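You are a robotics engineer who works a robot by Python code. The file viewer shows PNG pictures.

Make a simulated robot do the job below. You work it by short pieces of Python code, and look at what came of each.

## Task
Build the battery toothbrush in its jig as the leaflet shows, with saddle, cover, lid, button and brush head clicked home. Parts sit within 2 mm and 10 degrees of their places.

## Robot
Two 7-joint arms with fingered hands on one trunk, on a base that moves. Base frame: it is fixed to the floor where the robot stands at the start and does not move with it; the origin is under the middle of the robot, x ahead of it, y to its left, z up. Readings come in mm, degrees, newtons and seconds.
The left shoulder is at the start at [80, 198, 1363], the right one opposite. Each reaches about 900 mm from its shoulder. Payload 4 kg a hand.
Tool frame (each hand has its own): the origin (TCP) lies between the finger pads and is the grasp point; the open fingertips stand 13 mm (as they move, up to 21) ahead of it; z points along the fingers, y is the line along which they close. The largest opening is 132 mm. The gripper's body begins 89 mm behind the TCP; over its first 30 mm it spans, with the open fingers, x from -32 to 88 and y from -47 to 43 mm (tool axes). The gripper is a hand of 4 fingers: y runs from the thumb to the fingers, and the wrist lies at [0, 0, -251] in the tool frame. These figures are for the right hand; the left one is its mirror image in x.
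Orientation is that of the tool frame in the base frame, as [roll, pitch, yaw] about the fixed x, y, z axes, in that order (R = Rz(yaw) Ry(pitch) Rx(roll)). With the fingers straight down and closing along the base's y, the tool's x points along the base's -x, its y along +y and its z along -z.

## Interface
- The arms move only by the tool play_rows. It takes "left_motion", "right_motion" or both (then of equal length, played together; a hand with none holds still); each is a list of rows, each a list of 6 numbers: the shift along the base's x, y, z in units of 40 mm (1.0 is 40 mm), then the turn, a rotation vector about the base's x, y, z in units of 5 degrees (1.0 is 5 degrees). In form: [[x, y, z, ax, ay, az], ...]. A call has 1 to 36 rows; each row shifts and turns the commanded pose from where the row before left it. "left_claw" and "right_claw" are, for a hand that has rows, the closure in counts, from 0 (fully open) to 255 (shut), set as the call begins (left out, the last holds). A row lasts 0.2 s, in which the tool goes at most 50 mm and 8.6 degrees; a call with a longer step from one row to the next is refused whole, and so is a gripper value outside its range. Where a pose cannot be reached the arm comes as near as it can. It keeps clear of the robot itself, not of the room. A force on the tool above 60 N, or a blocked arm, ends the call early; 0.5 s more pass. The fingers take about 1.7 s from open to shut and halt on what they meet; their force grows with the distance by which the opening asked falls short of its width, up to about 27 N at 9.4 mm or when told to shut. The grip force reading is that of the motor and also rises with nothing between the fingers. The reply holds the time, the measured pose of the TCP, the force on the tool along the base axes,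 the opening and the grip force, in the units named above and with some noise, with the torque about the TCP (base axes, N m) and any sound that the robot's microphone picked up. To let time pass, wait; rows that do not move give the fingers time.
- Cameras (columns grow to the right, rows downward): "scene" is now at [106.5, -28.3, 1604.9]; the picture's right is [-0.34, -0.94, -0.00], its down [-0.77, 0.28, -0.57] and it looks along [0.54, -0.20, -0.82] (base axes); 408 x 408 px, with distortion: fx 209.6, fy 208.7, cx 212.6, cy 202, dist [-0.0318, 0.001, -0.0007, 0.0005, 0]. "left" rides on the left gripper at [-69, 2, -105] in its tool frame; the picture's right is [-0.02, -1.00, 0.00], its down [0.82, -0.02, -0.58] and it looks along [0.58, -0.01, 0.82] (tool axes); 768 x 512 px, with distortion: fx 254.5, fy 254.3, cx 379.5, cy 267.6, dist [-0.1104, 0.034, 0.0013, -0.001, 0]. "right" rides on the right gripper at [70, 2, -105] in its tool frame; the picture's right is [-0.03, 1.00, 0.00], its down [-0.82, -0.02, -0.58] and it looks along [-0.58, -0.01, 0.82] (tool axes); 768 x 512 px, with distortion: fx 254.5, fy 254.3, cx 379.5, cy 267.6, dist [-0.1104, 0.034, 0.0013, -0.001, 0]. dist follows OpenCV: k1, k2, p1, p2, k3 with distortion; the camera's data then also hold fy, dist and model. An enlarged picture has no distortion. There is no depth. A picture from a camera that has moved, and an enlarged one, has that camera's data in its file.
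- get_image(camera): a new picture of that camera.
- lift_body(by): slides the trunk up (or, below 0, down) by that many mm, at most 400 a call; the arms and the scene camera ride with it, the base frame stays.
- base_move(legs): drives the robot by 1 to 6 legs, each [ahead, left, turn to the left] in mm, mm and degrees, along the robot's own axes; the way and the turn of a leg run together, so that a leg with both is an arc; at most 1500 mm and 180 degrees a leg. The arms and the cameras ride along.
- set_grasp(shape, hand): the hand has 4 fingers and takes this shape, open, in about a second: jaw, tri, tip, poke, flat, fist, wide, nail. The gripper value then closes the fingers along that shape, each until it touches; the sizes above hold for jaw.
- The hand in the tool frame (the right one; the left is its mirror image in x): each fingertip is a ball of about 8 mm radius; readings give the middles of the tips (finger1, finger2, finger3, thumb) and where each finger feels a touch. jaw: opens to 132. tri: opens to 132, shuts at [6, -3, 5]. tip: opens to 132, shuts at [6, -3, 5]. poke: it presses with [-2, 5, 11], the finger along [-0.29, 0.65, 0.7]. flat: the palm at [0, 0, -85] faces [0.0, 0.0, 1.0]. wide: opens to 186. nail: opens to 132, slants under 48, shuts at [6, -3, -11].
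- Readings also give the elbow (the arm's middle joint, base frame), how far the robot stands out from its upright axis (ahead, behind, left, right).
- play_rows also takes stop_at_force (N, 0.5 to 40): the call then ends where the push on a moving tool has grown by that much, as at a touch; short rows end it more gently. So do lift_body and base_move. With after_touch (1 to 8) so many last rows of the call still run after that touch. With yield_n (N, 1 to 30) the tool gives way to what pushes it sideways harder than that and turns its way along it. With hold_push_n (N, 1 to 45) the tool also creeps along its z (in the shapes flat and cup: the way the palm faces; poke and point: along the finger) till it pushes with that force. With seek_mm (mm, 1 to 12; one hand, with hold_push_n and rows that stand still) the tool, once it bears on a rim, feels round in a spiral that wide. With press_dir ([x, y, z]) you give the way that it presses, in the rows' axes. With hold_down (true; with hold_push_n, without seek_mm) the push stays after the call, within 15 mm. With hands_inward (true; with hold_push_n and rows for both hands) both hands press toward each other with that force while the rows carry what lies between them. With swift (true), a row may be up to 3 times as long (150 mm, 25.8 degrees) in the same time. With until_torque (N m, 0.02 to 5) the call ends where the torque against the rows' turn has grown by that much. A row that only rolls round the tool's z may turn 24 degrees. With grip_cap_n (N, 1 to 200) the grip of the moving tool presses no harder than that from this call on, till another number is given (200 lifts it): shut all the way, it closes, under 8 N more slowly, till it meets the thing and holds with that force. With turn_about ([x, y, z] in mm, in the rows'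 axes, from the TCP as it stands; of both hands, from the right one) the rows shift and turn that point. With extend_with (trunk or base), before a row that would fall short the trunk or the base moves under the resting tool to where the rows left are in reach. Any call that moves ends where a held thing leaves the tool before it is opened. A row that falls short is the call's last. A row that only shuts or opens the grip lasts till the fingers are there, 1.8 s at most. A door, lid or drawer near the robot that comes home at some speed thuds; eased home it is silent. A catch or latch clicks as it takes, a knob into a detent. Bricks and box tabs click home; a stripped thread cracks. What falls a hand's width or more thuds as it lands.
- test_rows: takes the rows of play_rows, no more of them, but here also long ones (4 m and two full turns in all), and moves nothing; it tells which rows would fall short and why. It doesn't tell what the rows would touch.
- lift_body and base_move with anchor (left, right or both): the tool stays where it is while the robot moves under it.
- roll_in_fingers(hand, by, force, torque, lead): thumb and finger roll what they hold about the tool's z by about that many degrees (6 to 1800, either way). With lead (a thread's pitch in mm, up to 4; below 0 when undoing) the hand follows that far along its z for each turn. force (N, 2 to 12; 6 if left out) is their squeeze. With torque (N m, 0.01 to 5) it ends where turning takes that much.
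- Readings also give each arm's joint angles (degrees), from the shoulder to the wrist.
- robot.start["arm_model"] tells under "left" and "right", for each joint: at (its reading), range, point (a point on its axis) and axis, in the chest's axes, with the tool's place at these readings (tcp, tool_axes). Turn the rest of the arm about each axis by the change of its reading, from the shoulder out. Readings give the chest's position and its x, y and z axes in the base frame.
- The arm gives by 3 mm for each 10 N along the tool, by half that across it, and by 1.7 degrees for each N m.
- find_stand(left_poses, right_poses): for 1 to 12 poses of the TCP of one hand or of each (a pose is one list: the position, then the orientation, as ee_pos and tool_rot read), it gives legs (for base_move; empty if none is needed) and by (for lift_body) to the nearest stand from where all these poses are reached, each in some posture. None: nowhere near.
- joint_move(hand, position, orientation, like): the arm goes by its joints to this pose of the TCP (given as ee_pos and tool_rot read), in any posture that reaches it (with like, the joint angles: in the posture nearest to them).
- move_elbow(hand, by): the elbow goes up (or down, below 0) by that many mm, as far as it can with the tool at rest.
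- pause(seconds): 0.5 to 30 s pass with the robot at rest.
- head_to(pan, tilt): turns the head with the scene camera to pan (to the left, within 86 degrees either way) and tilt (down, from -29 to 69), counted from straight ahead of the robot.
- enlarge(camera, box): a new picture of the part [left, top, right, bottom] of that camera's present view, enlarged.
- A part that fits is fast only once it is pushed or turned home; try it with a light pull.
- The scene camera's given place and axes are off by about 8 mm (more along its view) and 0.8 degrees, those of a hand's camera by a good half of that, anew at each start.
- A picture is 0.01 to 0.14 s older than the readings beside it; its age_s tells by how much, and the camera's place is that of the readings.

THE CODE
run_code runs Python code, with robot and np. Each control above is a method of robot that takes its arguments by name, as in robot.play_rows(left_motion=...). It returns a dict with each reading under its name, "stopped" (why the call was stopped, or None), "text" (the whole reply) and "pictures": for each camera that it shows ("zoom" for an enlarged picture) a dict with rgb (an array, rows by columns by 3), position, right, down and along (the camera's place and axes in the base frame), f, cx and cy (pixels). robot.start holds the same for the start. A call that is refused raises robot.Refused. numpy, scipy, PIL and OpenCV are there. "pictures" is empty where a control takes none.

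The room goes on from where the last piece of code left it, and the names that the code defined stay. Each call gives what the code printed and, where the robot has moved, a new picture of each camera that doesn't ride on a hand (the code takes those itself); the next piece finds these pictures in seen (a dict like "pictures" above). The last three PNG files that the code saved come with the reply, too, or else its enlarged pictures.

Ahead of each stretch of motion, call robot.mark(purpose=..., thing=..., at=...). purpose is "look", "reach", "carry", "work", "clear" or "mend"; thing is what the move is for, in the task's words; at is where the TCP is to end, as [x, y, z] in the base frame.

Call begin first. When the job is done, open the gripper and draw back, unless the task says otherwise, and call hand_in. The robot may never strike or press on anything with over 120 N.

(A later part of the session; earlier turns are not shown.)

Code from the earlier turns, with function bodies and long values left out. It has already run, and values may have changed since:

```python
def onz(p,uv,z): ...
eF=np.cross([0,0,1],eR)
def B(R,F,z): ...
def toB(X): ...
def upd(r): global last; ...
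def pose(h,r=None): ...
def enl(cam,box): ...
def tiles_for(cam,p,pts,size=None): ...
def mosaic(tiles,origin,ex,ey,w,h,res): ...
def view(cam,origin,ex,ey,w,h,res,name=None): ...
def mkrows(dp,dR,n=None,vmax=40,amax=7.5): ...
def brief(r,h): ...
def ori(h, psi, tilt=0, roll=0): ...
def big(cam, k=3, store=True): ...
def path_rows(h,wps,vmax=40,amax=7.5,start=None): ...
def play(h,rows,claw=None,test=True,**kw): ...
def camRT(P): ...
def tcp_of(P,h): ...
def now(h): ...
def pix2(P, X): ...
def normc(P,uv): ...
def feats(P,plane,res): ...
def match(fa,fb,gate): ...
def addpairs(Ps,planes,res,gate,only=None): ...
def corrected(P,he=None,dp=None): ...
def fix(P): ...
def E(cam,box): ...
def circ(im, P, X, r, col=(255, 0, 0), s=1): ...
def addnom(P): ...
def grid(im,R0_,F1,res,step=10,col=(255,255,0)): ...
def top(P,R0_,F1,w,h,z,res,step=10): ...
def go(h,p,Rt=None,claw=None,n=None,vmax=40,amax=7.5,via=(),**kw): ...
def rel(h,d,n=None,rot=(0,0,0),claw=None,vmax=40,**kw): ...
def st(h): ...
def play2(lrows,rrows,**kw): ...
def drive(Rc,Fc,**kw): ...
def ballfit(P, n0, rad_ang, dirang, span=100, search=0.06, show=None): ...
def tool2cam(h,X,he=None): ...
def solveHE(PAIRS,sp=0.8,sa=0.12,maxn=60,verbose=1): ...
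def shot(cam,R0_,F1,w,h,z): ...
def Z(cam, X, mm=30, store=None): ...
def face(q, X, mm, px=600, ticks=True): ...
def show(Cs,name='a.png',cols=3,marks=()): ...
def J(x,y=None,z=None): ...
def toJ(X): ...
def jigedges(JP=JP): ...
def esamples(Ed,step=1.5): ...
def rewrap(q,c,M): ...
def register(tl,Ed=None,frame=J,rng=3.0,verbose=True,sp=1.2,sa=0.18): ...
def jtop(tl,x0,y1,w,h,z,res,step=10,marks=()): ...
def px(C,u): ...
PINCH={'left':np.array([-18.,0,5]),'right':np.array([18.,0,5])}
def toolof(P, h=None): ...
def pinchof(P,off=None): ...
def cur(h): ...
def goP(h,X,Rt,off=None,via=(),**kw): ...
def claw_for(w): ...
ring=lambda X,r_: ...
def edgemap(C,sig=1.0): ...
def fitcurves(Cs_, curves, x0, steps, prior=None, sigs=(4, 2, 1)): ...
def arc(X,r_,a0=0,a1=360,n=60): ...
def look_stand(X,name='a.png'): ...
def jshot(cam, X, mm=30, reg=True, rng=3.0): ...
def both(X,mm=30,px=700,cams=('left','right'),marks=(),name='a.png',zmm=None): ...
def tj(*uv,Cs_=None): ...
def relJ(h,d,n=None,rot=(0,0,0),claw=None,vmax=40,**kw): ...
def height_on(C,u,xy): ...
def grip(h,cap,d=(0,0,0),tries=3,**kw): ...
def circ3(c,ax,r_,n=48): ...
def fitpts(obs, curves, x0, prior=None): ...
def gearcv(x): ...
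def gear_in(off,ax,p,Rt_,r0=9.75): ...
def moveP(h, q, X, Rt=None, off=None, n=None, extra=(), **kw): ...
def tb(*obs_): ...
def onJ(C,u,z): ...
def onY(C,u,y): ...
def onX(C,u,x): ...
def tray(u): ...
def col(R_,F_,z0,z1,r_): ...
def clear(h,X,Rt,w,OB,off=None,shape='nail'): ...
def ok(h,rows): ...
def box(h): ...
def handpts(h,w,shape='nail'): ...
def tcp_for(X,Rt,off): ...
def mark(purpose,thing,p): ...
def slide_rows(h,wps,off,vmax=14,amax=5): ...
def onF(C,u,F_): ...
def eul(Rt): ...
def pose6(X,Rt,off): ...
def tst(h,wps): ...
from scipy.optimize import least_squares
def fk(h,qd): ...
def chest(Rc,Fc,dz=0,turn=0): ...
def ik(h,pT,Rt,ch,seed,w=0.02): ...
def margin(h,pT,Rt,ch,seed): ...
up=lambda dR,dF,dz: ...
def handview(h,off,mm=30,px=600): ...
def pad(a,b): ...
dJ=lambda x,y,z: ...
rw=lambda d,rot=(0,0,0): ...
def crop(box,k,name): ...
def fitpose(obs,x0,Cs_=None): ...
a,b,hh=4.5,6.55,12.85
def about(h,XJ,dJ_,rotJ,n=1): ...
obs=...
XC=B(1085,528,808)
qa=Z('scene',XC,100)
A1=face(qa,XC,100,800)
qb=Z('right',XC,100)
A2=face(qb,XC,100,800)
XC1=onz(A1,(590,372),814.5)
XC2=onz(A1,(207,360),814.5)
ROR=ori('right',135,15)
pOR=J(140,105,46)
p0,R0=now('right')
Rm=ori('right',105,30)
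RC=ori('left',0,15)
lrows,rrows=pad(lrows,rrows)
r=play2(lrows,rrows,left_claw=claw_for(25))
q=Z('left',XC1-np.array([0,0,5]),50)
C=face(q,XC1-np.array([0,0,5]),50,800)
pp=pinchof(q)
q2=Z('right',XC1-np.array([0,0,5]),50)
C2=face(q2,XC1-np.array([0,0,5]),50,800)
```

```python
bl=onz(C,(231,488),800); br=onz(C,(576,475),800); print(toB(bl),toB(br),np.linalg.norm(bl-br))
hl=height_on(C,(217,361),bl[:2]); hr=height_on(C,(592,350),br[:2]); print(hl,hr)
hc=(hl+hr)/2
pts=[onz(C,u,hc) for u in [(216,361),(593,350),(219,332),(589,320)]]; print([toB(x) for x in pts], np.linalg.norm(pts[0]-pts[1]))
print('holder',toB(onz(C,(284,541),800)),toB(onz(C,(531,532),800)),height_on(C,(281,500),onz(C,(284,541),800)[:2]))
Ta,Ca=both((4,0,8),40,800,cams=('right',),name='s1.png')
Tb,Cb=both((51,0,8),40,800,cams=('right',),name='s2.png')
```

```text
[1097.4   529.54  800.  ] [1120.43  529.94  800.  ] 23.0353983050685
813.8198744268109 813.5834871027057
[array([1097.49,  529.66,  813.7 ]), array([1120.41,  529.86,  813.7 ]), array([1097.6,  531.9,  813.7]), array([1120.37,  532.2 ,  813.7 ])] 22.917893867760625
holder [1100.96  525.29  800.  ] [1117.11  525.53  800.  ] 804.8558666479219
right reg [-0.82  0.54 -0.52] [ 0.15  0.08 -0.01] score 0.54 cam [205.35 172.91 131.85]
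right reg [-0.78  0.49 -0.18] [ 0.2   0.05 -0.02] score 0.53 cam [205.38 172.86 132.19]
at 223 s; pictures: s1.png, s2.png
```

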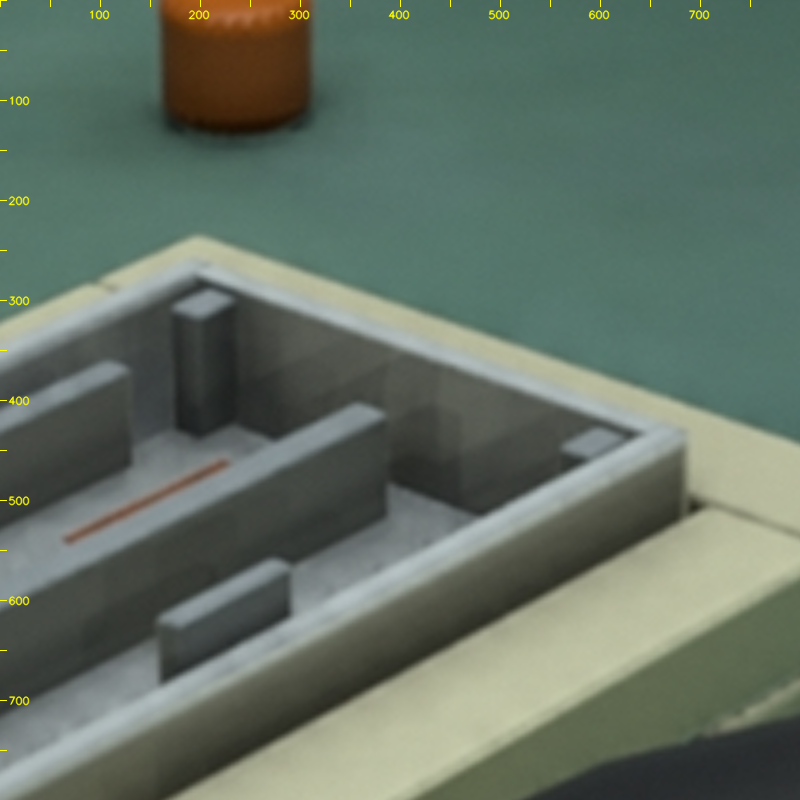

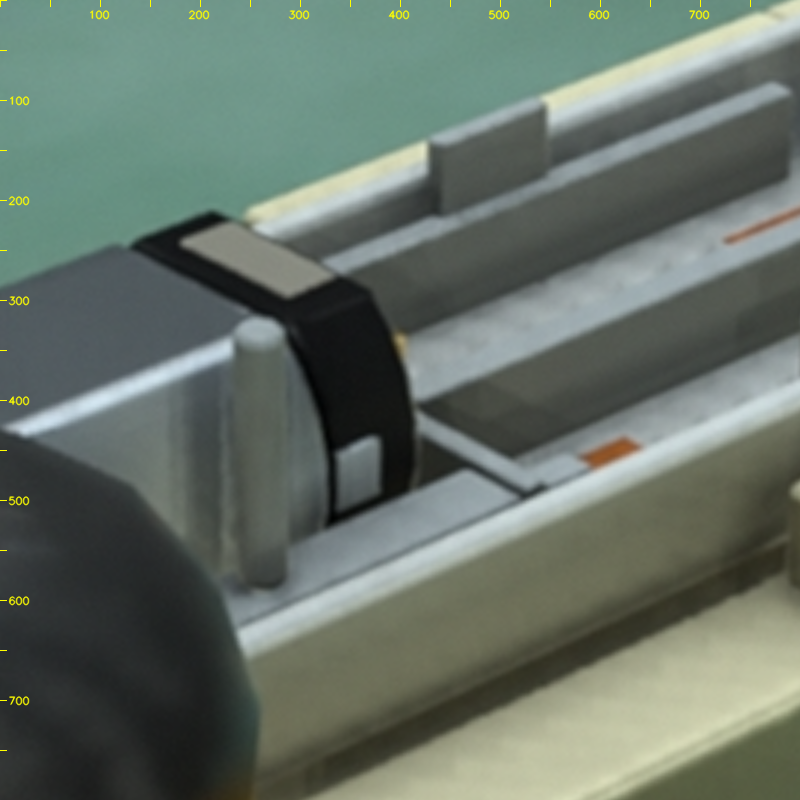

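```python
Xt=B(1109.0,530.9,811.7)
d=Xt-pp; print(d)
d1=d.copy(); d1[2]=d[2]+6
r=play('left',[rw(d1/2,(0,0,0.4))]*2+[rw((0,0,-3))]*2,stop_at_force=4)
q=Z('left',Xt-np.array([0,0,3]),45); C=face(q,Xt-np.array([0,0,3]),45,900); pp=pinchof(q); print(toB(pp))
nl=[pinchof(q,np.array([x,y,-2.7])) for x in (-13.5,-18,-22.5) for y in (-14.5,14.5)]
show([C],'a.png',1,marks=[pp]+nl)
print(r['left_fingertips'])
```

```text
[ -1.06  -2.01 -11.84]
t=224.6 left B=[1109.62  548.19  814.1 ] rot=[-179.9  -14.7   24.4] F=[ 0.   0.  -0.6] w=23.9 g=0.1 stop=None left joints allow a turn about the tool's z of: [260.0, -80.0]
[1110.07  529.49  813.11]
[[-17.8, 20.2, -10.7], [17.5, 19.7, -10.8], [17.8, -19.5, -10.5], [-18.2, -21.5, -11.0]]
at 225 s; pictures: scene, a.png
```

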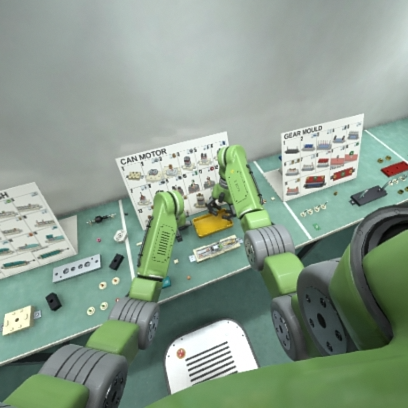

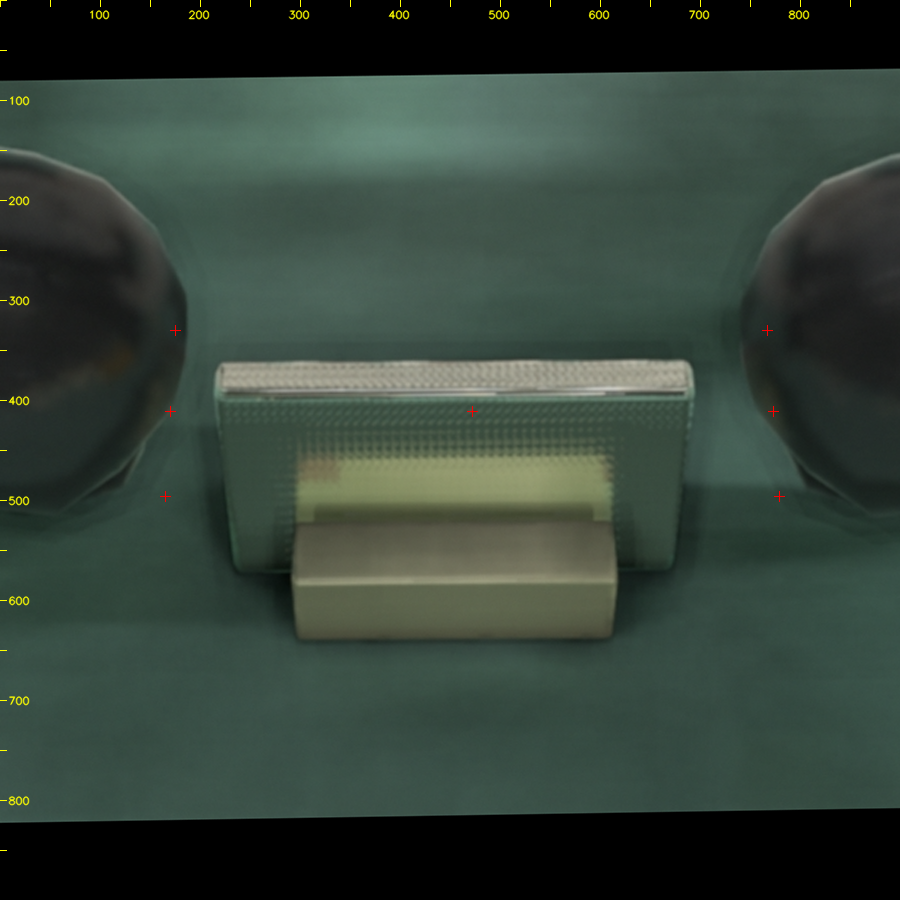

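```python
def fitT(C,obs,X0,axes=None):
    def f(x):
        return np.concatenate([np.ravel(pix2(C,X0+x+P_))[:2]-np.array(uv) for P_,uv in obs])
    s=least_squares(f,np.zeros(3)); return X0+s.x,np.sqrt(np.mean(s.fun**2))
dB=lambda a_,b_,c_: B(a_,b_,c_)-B(0,0,0)
w2,t2,hp=11.47,1.15,13.7
obs=[(dB(-w2,-t2-0.14,-hp),(232,575)),(dB(w2,-t2+0.14,-hp),(676,572)),(dB(-w2,-t2-0.14,0),(215,396)),(dB(w2,-t2+0.14,0),(695,394)),(dB(-w2,t2-0.14,0),(218,361)),(dB(w2,t2+0.14,0),(691,359))]
Xf,e=fitT(C,obs,B(1109,530.9,813.7)); print(toB(Xf),e,toB(pp))
```

```text
[1109.26  530.45  814.44] 1.2430085343550028 [1110.07  529.49  813.11]
at 225 s; pictures: none, as the robot has not moved
```

```python
r=play('left',[rw(dB(-0.45,0.7,-0.9))]+[[0]*6]*4,claw=255,grip_cap_n=5)
print(r['left_fingertips'],r.get('left_touch'))
if r['left_grip_force']<3:
    r=play('left',[[0]*6]*3); print(r['left_fingertips'],r.get('left_touch'))
q=Z('left',Xt-np.array([0,0,3]),45); C=face(q,Xt-np.array([0,0,3]),45,900); pp=pinchof(q); print(toB(pp))
show([C],'a.png',1,marks=[pp])
```

```text
t=226.1 left B=[1109.68  548.82  813.3 ] rot=[-179.9  -14.7   24.4] F=[ 0.02 -0.45  1.4 ] w=8.6 g=3.5 stop=None left joints allow a turn about the tool's z of: [260.0, -80.0]
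[[-17.7, 17.1, -11.6], [17.8, 5.8, -10.7], [18.3, -5.5, -10.6], [-17.9, -15.9, -11.4]] [[-17.1, 9.9, -4.1], None, None, [-16.5, -11.9, -4.0]]
[1109.17  531.33  811.81]
at 226 s; pictures: scene, a.png
```

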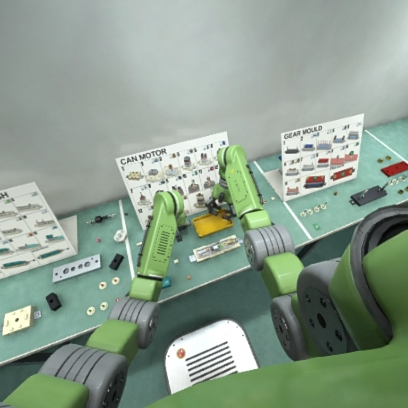

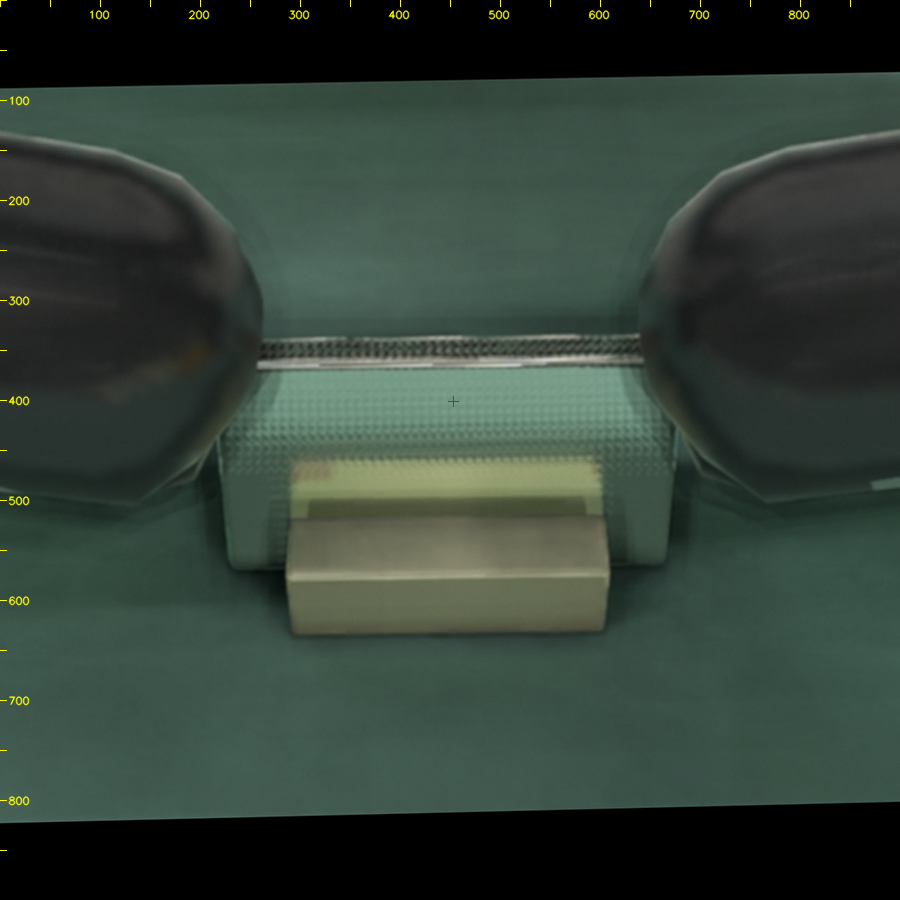

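```python
mark('carry','contact',tcp_for(J(3.7,0,13.5),ori('left',-89.2,20),PINCH['left']))
r=play('left',[rw(dB(0,0.3,2.5)),rw(dB(0,0.4,4)),rw(dB(0,0,6))])
print(r['left_fingertips'],r.get('left_touch'))
HL=handview('left',(-18,0,1),40,800); show([HL],'a.png',1)
```

```text
t=227.2 left B=[1109.01  547.8   827.1 ] rot=[-179.9  -14.7   24.4] F=[-0.13  0.93 -1.  ] w=7.5 g=5.4 stop=None left joints allow a turn about the tool's z of: [260.0, -90.0]
[[-17.7, 17.1, -11.6], [17.8, 5.8, -10.7], [18.3, -5.5, -10.6], [-17.9, -15.9, -11.4]] [[-17.1, 12.1, -3.9], None, None, [-16.5, -10.6, -3.7]]
at 227 s; pictures: scene, a.png
```

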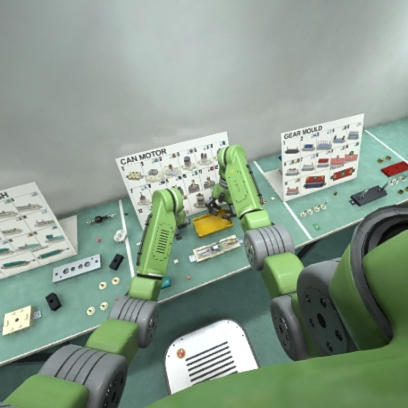

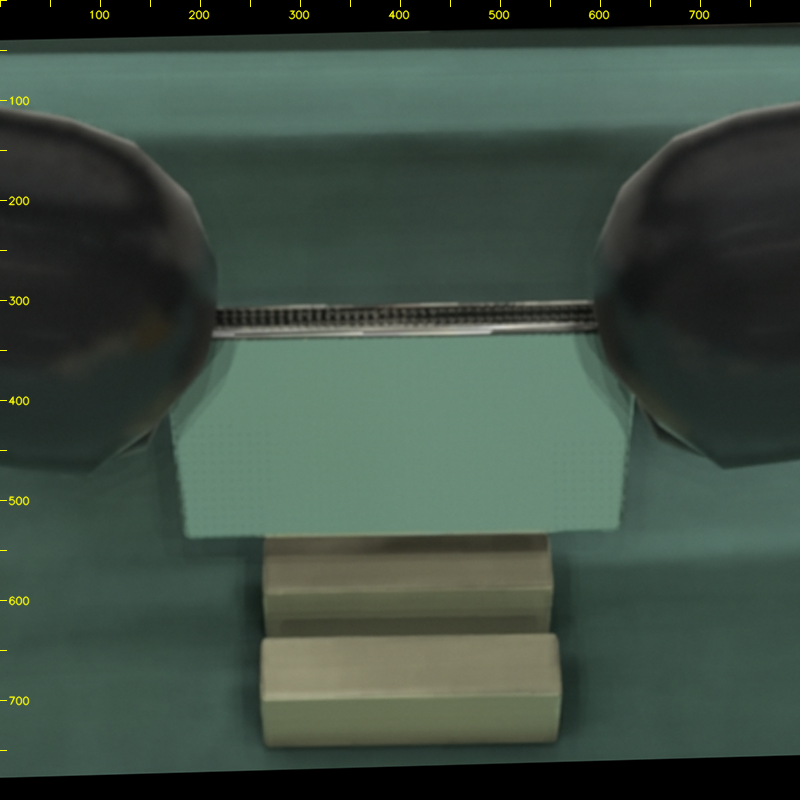

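```python
RP=ori('left',-89.2,21.5); Rm=ori('left',-35,18)
POFF=np.array([-16.8,0.5,-3.5])
lrows=path_rows('left',[(tcp_for(B(1122,480,850),Rm,POFF),Rm),(tcp_for(J(2,3,34),RP,POFF),RP),(tcp_for(J(3.7,-0.3,26),RP,POFF),RP)],vmax=22,amax=7.5)
r=play('left',lrows); print(r.get('left_touch'))
T,Cs=both((4,0,15),44,800)
```

```text
t=230.4 left B=[1178.06  401.11  841.9 ] rot=[179.6 -22.  -65.1] F=[-0.57  0.69  0.9 ] w=7.5 g=3.0 stop=None left joints allow a turn about the tool's z of: [170.0, -170.0]
[[-17.2, 11.7, -3.2], None, None, [-16.9, -10.8, -4.5]]
left reg [ 0.42 -0.92  1.85] [0.1  0.08 0.18] score 0.37 cam [-78.82   2.47  95.27]
right reg [-2.13  0.32 -0.91] [0.12 0.04 0.09] score 0.48 cam [203.87 172.33 131.76]
at 230 s; pictures: scene, a.png
```

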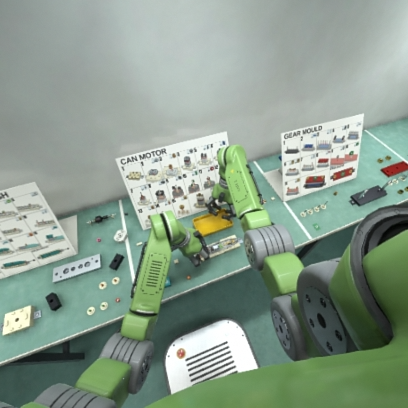

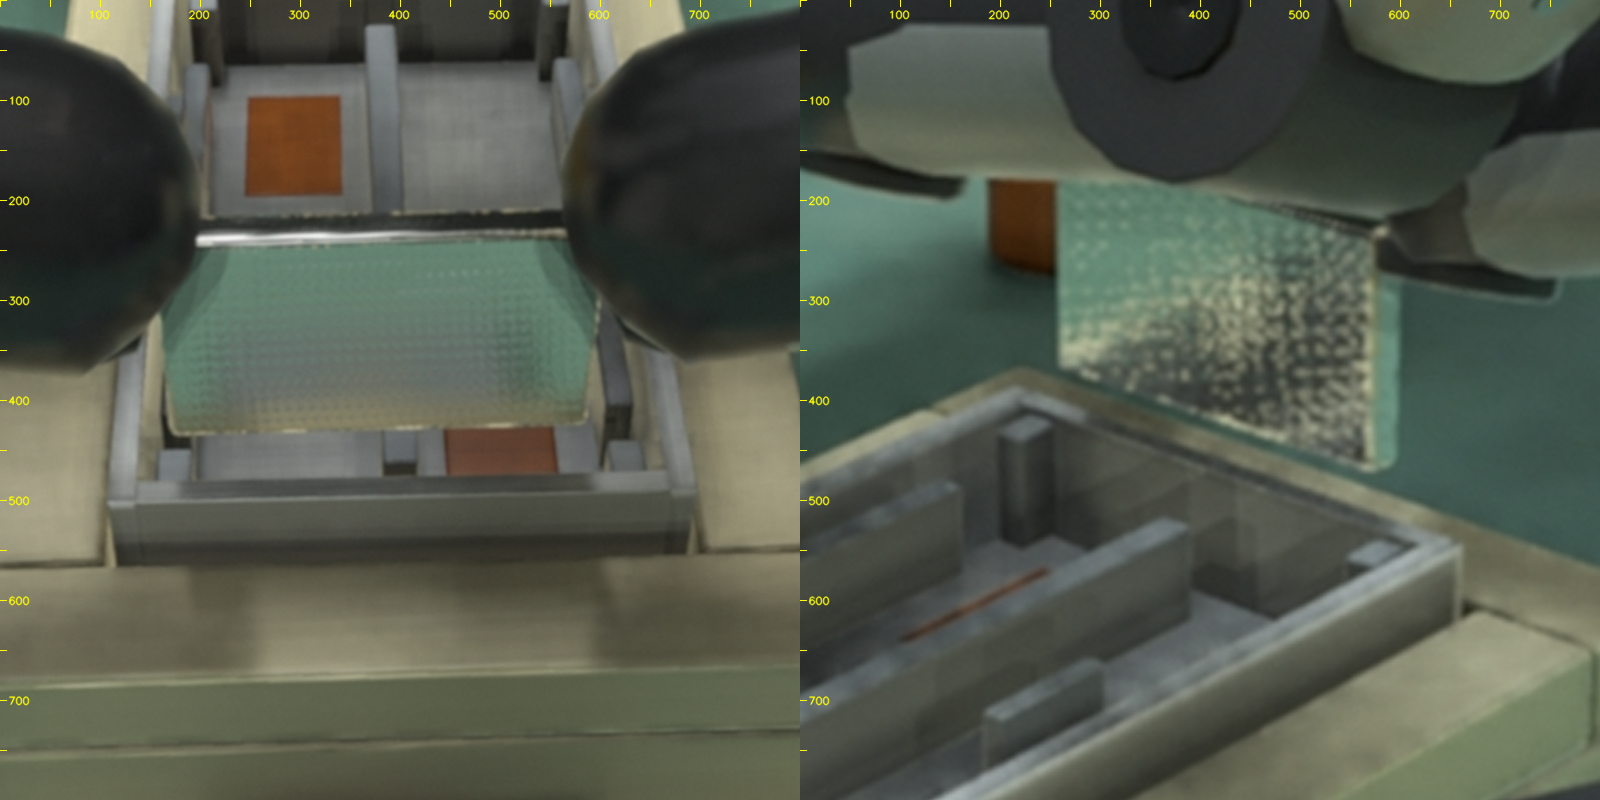

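```python
t2,w2,hp=1.15,11.45,13.7
obs=[(0,(-t2,w2,0),(170,438)),(0,(-t2,-w2,0),(588,425)),(0,(-t2,0,hp),(381,241)),(0,(t2,0,hp),(381,211)),
     (1,(t2,-w2,0),(258,367)),(1,(t2,w2,0),(574,473)),(1,(-t2,w2,0),(599,464)),(1,(t2,w2,hp),(578,231))]
print(fitpose(obs,[3.7,0,14,0,0,0]))
print('block -y front inner',tj((609,441),(226,436)),'front outer',tj((640,440),(199,426)))
print('block +y front inner',tj((190,450),(549,559)))
print('divider end -y',tj((416,461),(367,518)),'+y',tj((384,462),(390,529)))
print('wall inner',[onJ(Cs[0],u,10) for u in [(140,484),(400,478),(665,472)]],[onJ(Cs[1],u,10) for u in [(221,399),(618,541)]])
```

```text
(array([ 3.34,  1.16, 14.35,  0.57, -1.15,  0.53]), np.float64(1.89))
block -y front inner (array([  5.39, -11.93,   9.85]), [0.16, 0.16]) front outer (array([  5.48, -13.81,   9.89]), [0.05, 0.05])
block +y front inner (array([ 5.67, 11.99,  9.66]), [0.06, 0.06])
divider end -y (array([ 5.79, -0.94,  8.2 ]), [0.09, 0.09]) +y (array([5.9 , 0.88, 8.1 ]), [0.05, 0.05])
wall inner [array([ 2.78, 14.6 , 10.  ]), array([ 2.81,  0.01, 10.  ]), array([  2.84, -14.95,  10.  ])] [array([  2.07, -15.18,  10.  ]), array([ 2.05, 13.91, 10.  ])]
at 230 s; pictures: none, as the robot has not moved
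```

```python
rows=about('left',(3.34,1.16,14.35),(0.85,-1.14,-3.3),(-0.5,1.0,-0.5),2)
r=play('left',rows); print(r.get('left_touch'))
T,Cs=both((4,0,13),36,800)
```

```text
t=231.2 left B=[1179.47  401.58  836.5 ] rot=[179.3 -21.  -65.5] F=[-0.34 -0.28  0.3 ] w=7.5 g=2.5 stop=None left joints allow a turn about the tool's z of: [170.0, -170.0]
[[-16.8, 12.5, -2.6], None, None, [-16.8, -11.6, -4.1]]
left reg [-0.32 -0.08  0.98] [-0.05  0.14 -0.03] score 0.36 cam [-76.24   3.43  93.2 ]
right reg [-2.5   0.   -2.02] [-0.11  0.08 -0.07] score 0.45 cam [203.63 172.07 130.45]
at 231 s; pictures: scene, a.png
```

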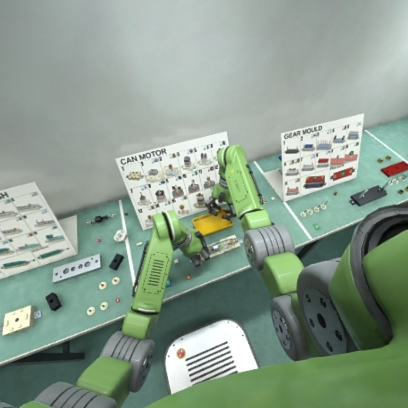

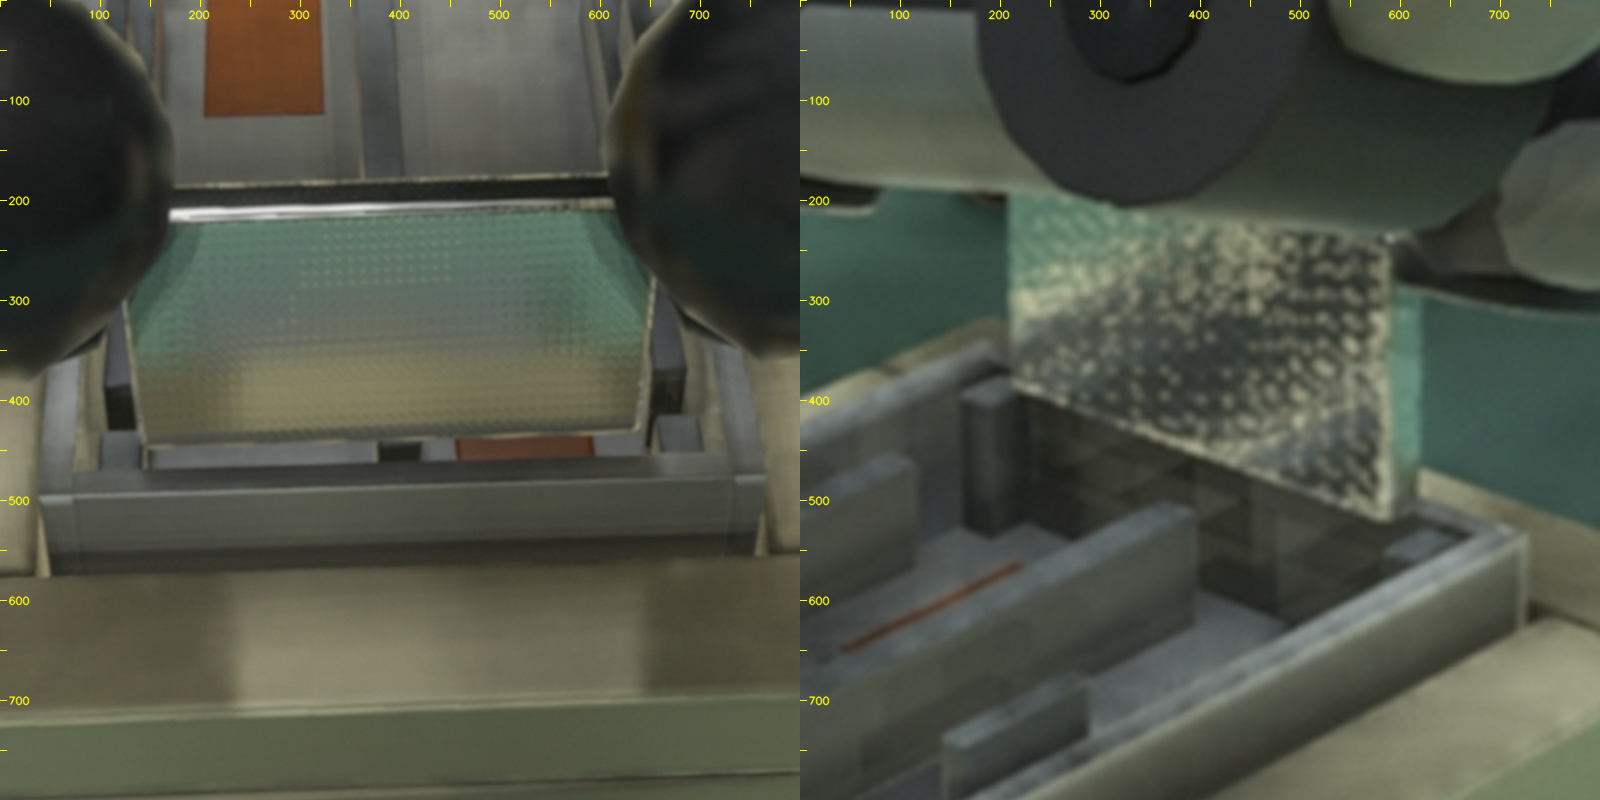

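```python
obs=[(0,(-t2,w2,0),(144,448)),(0,(-t2,-w2,0),(641,432)),(0,(-t2,0,hp),(390,213)),(0,(t2,0,hp),(390,178)),
     (1,(t2,-w2,0),(210,390)),(1,(t2,w2,0),(588,523)),(1,(-t2,w2,0),(619,511)),(1,(t2,w2,hp),(592,238))]
print(fitpose(obs,[3.7,0,11,0,0,0]))
print('block -y front inner',tj((657,416),(191,407)),'front outer',tj((698,415),(161,396)))
print('block +y front inner',tj((138,431),(585,549)))
print('divider end -y',tj((421,443),(370,502)),'+y',tj((378,445),(397,515)))
print('wall inner',[onJ(Cs[0],u,10) for u in [(76,472),(400,461),(730,453)]],[onJ(Cs[1],u,10) for u in [(186,361),(674,533)]])
```

```text
(array([ 4.26,  0.53, 10.98,  0.07,  0.29, -0.03]), np.float64(4.49))
block -y front inner (array([  5.36, -11.82,   9.8 ]), [0.27, 0.27]) front outer (array([  5.34, -13.73,   9.8 ]), [0.27, 0.27])
block +y front inner (array([ 5.56, 12.05,  9.87]), [0.04, 0.04])
divider end -y (array([ 5.48, -0.83,  8.34]), [0.3, 0.3]) +y (array([5.64, 1.07, 8.26]), [0.17, 0.17])
wall inner [array([ 2.98, 14.74, 10.  ]), array([ 3.04,  0.02, 10.  ]), array([  2.9 , -15.07,  10.  ])] [array([  2.07, -14.85,  10.  ]), array([ 1.95, 14.21, 10.  ])]
at 231 s; pictures: none, as the robot has not moved
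```

```python
rows=[rw(dJ(-0.1,-0.42,-0.3))]+[rw(dJ(0,0,-1.2))]*8
r=play('left',rows,stop_at_force=2.8); print(r.get('left_touch'))
T,Cs=both((4,0,10),36,800)
```

```text
t=233.8 left B=[1178.26  401.57  829.6 ] rot=[179.3 -21.  -65.5] F=[-0.36 -0.06  0.7 ] w=7.6 g=3.2 stop=stopped in row 9 (left hand): the force on the tool changed by as much as was asked; the commanded pose now lies on the row's line, as far along as the tool got left joints allow a turn about the tool's z of: [170.0, -170.0] | stopped in row 9 (left hand): the force on the tool changed by as much as was asked; the commanded pose now lies on the row's line, as far along as the tool got
[[-16.9, 12.3, -3.6], None, None, [-17.0, -11.4, -4.1]]
left reg [ 0.16 -0.69  0.44] [-0.02  0.06 -0.11] score 0.41 cam [-76.07   3.39  84.64]
right reg [-4.12 -0.53 -2.55] [-0.15 -0.    0.02] score 0.43 cam [202.01 171.53 130.01]
at 234 s; pictures: scene, a.png
```

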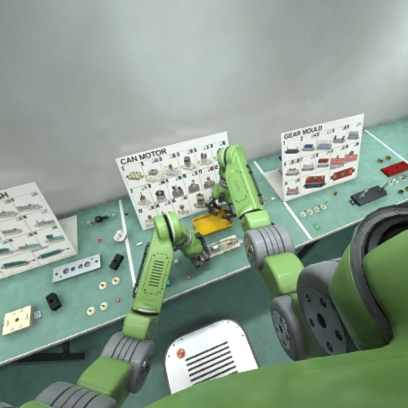

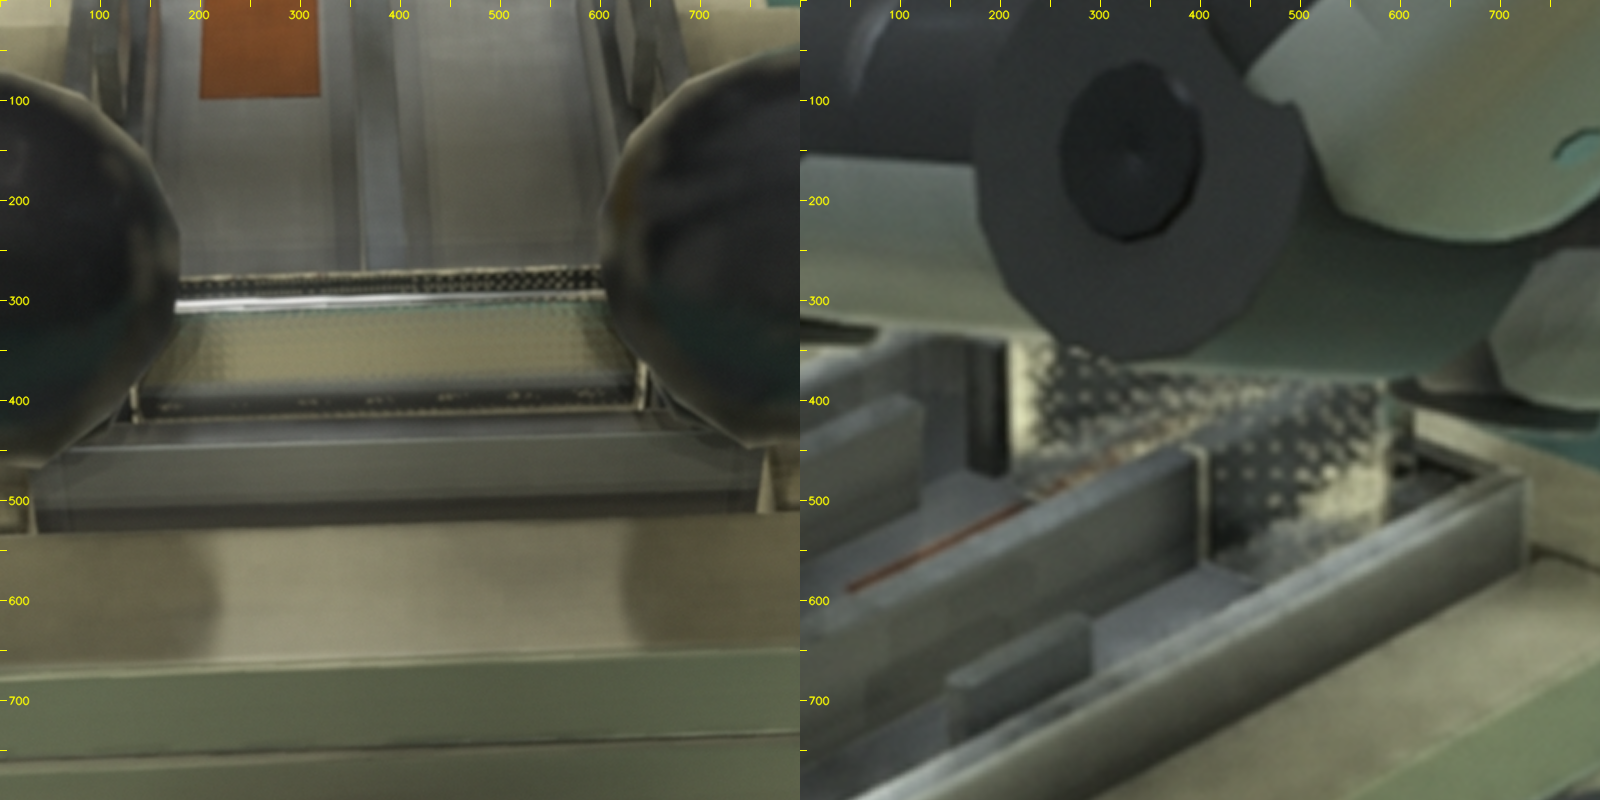

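```python
XC2t=B(1061.4,530.1,813.7)
RC=ori('left',0.6,15)
mark('clear','contact',now('left')[0]+np.array([0,0,15]))
r=play('left',[[0]*6,[0]*6,rw((0,0,1.0))],claw=claw_for(25),grip_cap_n=200)
print(r['left_fingertips'])
mark('reach','contact',tcp_for(XC2t,RC,PINCH['left']))
p0,R0=now('left')
Rm=ori('left',-55,18)
lrows=path_rows('left',[(p0+dJ(-2,0,14),R0),(tcp_for(B(1120,450,850),Rm,PINCH['left']),Rm),(tcp_for(XC2t+dB(0,-8,20),RC,PINCH['left']),RC),(tcp_for(XC2t+dB(0,0,5),RC,PINCH['left']),RC)],vmax=24,amax=8)
r=play('left',lrows)
q=Z('left',XC2t-np.array([0,0,5]),45); C=face(q,XC2t-np.array([0,0,5]),45,900); pp=pinchof(q); print(toB(pp))
show([C],'a.png',1,marks=[pp])
Ta,Ca=both((4,0,10),40,700,cams=('right',),name='s1.png')
```

```text
t=235.5 left B=[1177.36  402.74  829.9 ] rot=[179.3 -21.  -65.5] F=[ 1.15 -0.62  0.6 ] w=24.7 g=0.2 stop=None left joints allow a turn about the tool's z of: [170.0, -170.0]
[[-17.8, 19.5, -11.3], [18.0, 20.5, -10.0], [17.9, -20.3, -11.4], [-18.0, -21.0, -9.9]]
t=238.6 left B=[1062.2  547.3  820.3] rot=[-179.5  -14.7   24.5] F=[-0.2   1.29 -0.6 ] w=24.7 g=0.1 stop=None left joints allow a turn about the tool's z of: [250.0, -90.0]
[1061.01  530.29  818.36]
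right reg [-0.38  0.67 -0.21] [ 0.2   0.11 -0.05] score 0.51 cam [205.74 172.96 132.26]
at 239 s; pictures: scene, a.png, s1.png
```

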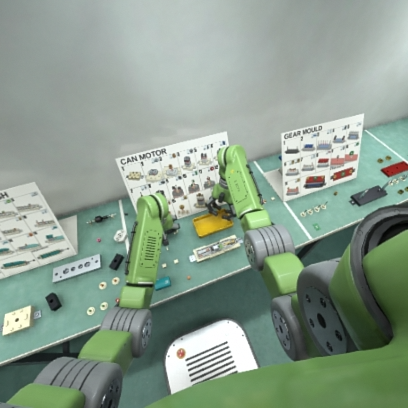

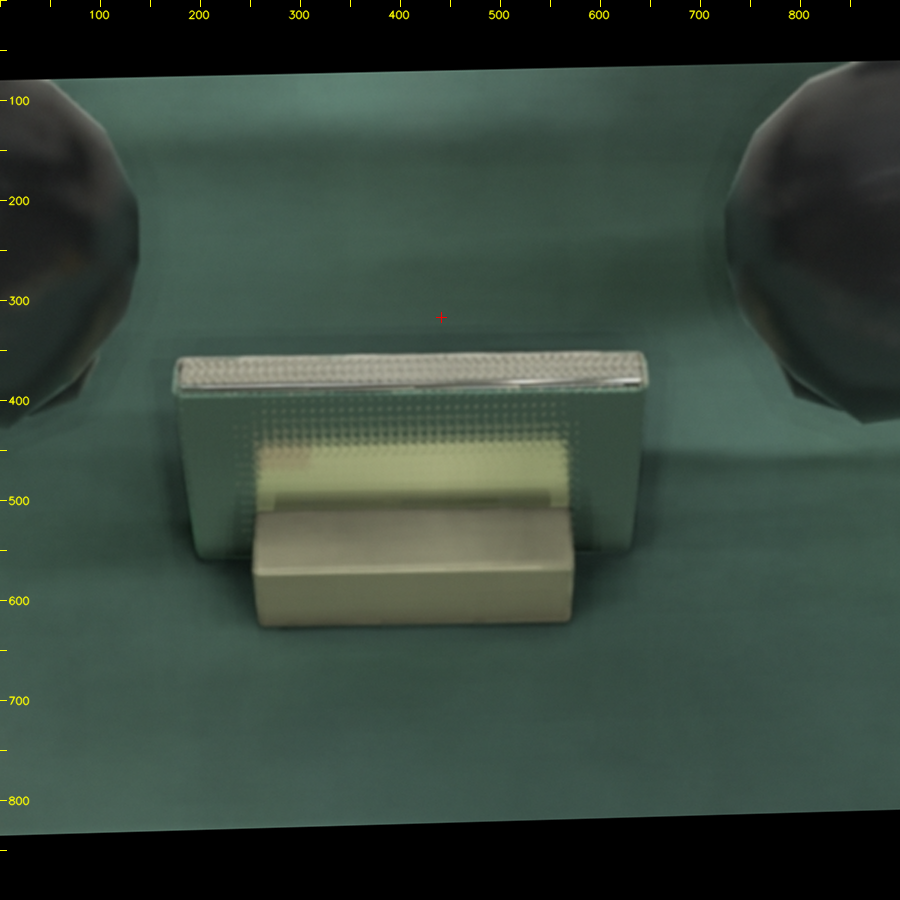

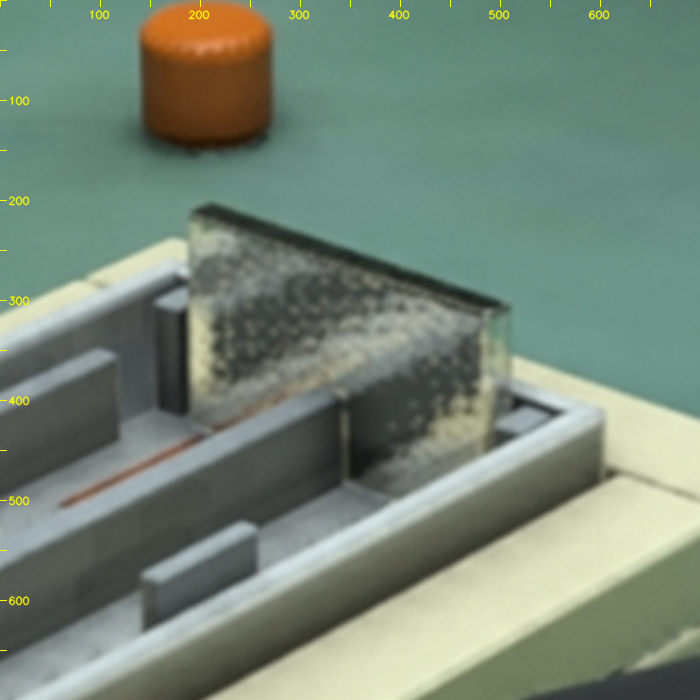

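```python
obs=[(dB(-w2,-t2-0.14,-hp),(196,561)),(dB(w2,-t2+0.14,-hp),(632,552)),(dB(-w2,-t2-0.14,0),(172,392)),(dB(w2,-t2+0.14,0),(649,386)),(dB(-w2,t2-0.14,0),(176,357)),(dB(w2,t2+0.14,0),(645,350))]
Xf,e=fitT(C,obs,XC2t); print(toB(Xf),e,toB(pp))
# ball gap centre in the picture is at u=432, the marker at:
print(pix2(C,pp))
tgt=Xf+dB(-0.35,0.3,-2.2)
d=tgt-pp; print(toB(pp+d)-toB(pp))
r=play('left',[rw(d*np.array([1,1,0.4])),rw(d*np.array([0,0,0.35])),rw(d*np.array([0,0,0.25]))],stop_at_force=4)
q=Z('left',XC2t-np.array([0,0,5]),45); C=face(q,XC2t-np.array([0,0,5]),45,900); pp=pinchof(q); print(toB(pp))
show([C],'a.png',1,marks=[pp])
```

```text
[1059.53  530.77  813.94] 1.1495356205660485 [1061.01  530.29  818.36]
[[441.24 316.64]]
[-1.84  0.78 -6.62]
t=239.7 left B=[1059.8   547.05  814.2 ] rot=[-179.7  -14.8   24.4] F=[ 0.31 -0.03 -0.7 ] w=24.7 g=0.1 stop=None left joints allow a turn about the tool's z of: [250.0, -90.0]
[1058.68  529.24  812.63]
at 240 s; pictures: scene, a.png
```

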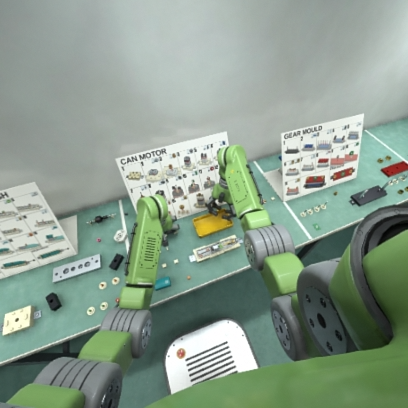

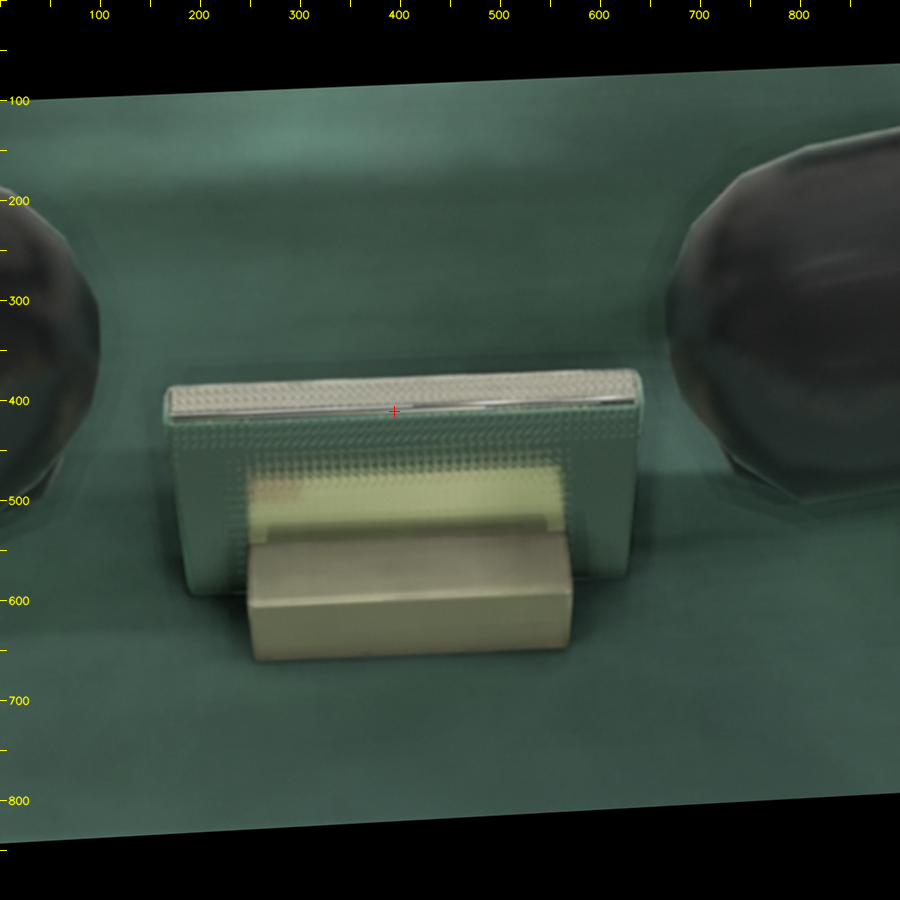

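```python
obs=[(dB(-w2,-t2-0.14,-hp),(187,596)),(dB(w2,-t2+0.14,-hp),(629,577)),(dB(-w2,-t2-0.14,0),(164,421)),(dB(w2,-t2+0.14,0),(643,404)),(dB(-w2,t2-0.14,0),(167,386)),(dB(w2,t2+0.14,0),(639,368))]
Xf,e=fitT(C,obs,XC2t); print(toB(Xf),e,toB(pp))
tgt=Xf+dB(0.3,0.3,-2.1)
d=tgt-pp; print(toB(pp+d)-toB(pp))
assert np.linalg.norm(d)<2.5
r=play('left',[rw(d)]+[[0]*6]*4,claw=255,grip_cap_n=5)
print(r['left_fingertips'],r.get('left_touch'))
q=Z('left',XC2t-np.array([0,0,5]),45); C=face(q,XC2t-np.array([0,0,5]),45,900); pp=pinchof(q); print(toB(pp))
show([C],'a.png',1,marks=[pp])
```

```text
[1059.19  529.33  813.71] 1.3613644429889409 [1058.68  529.24  812.63]
[ 0.81  0.39 -1.02]
t=241.1 left B=[1060.6   548.12  814.7 ] rot=[-179.7  -14.8   24.4] F=[-0.56  0.47  1.3 ] w=9.4 g=3.8 stop=None left joints allow a turn about the tool's z of: [250.0, -90.0]
[[-17.8, 16.4, -10.8], [18.4, 6.2, -11.0], [19.2, -7.2, -11.2], [-18.0, -16.6, -10.9]] [[-18.6, 11.5, -3.6], None, None, [-19.0, -11.7, -3.4]]
[1060.62  529.93  812.18]
at 241 s; pictures: scene, a.png
```

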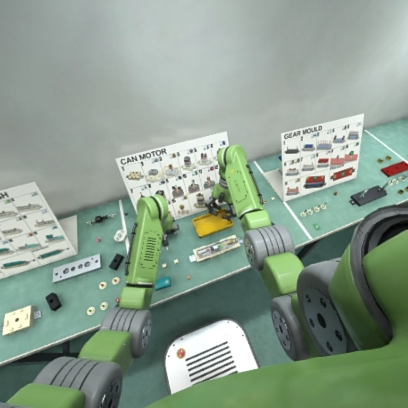

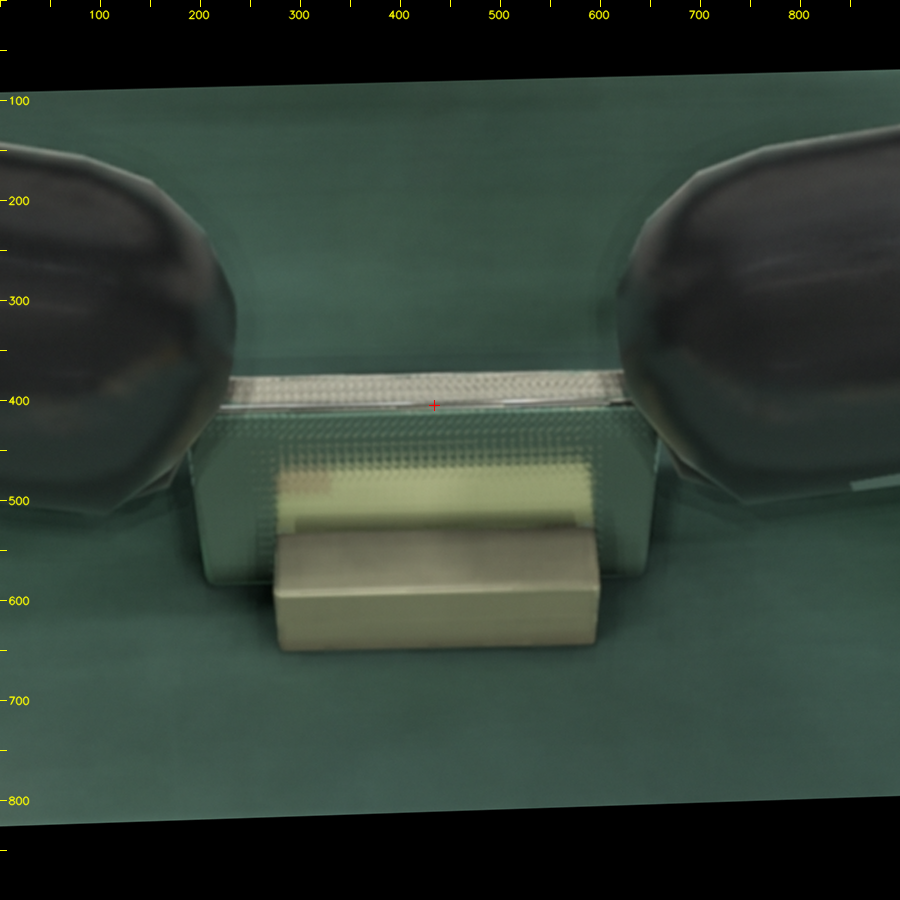

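```python
RP=ori('left',-89.6,15)
mark('carry','contact',tcp_for(J(51.7,0,14),RP,PINCH['left']))
r=play('left',[[0]*6,rw(dB(0,0,2.5)),rw(dB(0,0,4)),rw(dB(0,0,6))])
print(r['left_fingertips'],r.get('left_touch'))
HL=handview('left',(-18,0,1),40,800); show([HL],'a.png',1)
```

```text
t=242.4 left B=[1059.49  548.83  826.6 ] rot=[-179.7  -14.9   24.4] F=[-0.88 -0.27  0.3 ] w=7.5 g=4.7 stop=None left joints allow a turn about the tool's z of: [250.0, -90.0]
[[-17.8, 16.4, -10.8], [18.4, 6.2, -11.0], [17.8, -6.6, -11.5], [-18.5, -16.3, -9.5]] [[-19.2, 11.5, -4.0], None, None, [-19.3, -11.8, -2.8]]
at 242 s; pictures: scene, a.png
```

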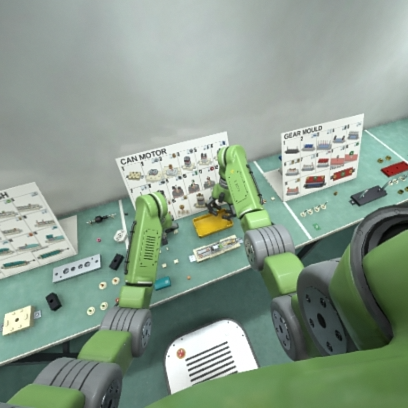

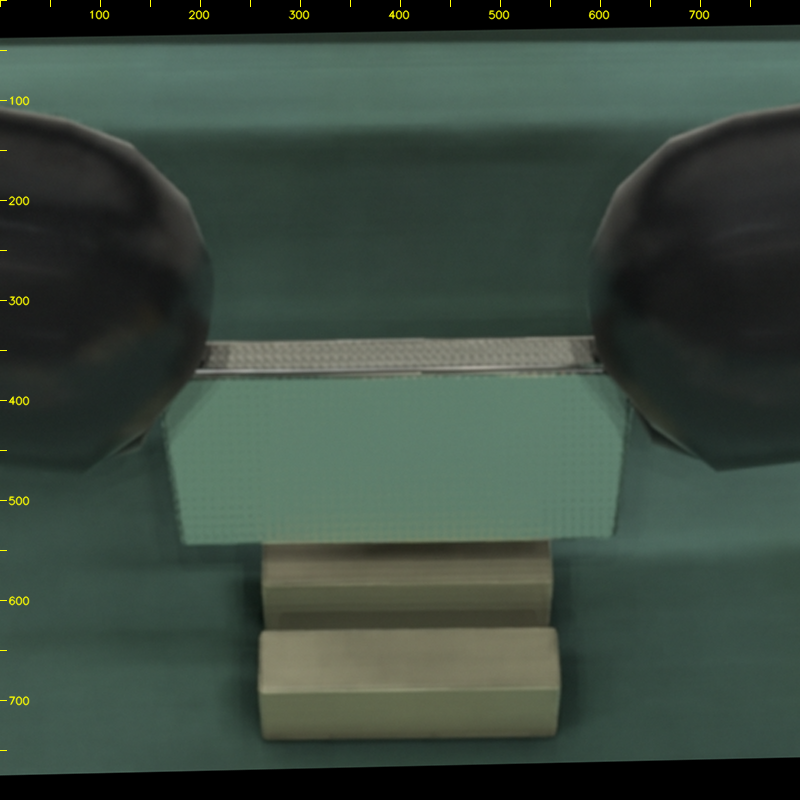

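```python
Rm=ori('left',-35,15)
POFF=np.array([-19.0,0,-3.4])
lrows=path_rows('left',[(tcp_for(B(1105,475,852),Rm,POFF),Rm),(tcp_for(J(44,2,38),RP,POFF),RP),(tcp_for(J(50.5,-0.2,27),RP,POFF),RP)],vmax=24,amax=7.5)
r=play('left',lrows); print(r.get('left_touch'))
T,Cs=both((51,0,14),40,800)
```

```text
t=245.6 left B=[1229.57  402.6   841.2 ] rot=[179.5 -14.7 -65.6] F=[0.26 0.1  0.6 ] w=7.8 g=3.0 stop=None left joints allow a turn about the tool's z of: [170.0, -170.0]
[[-19.0, 11.7, -4.5], None, None, [-18.4, -11.6, -3.3]]
left reg [-0.99  0.53  1.63] [ 0.06  0.04 -0.04] score 0.52 cam [-18.96   2.97 105.28]
right reg [ 0.34  1.64 -0.33] [ 0.03  0.14 -0.01] score 0.42 cam [206.7  173.71 132.14]
at 246 s; pictures: scene, a.png
```

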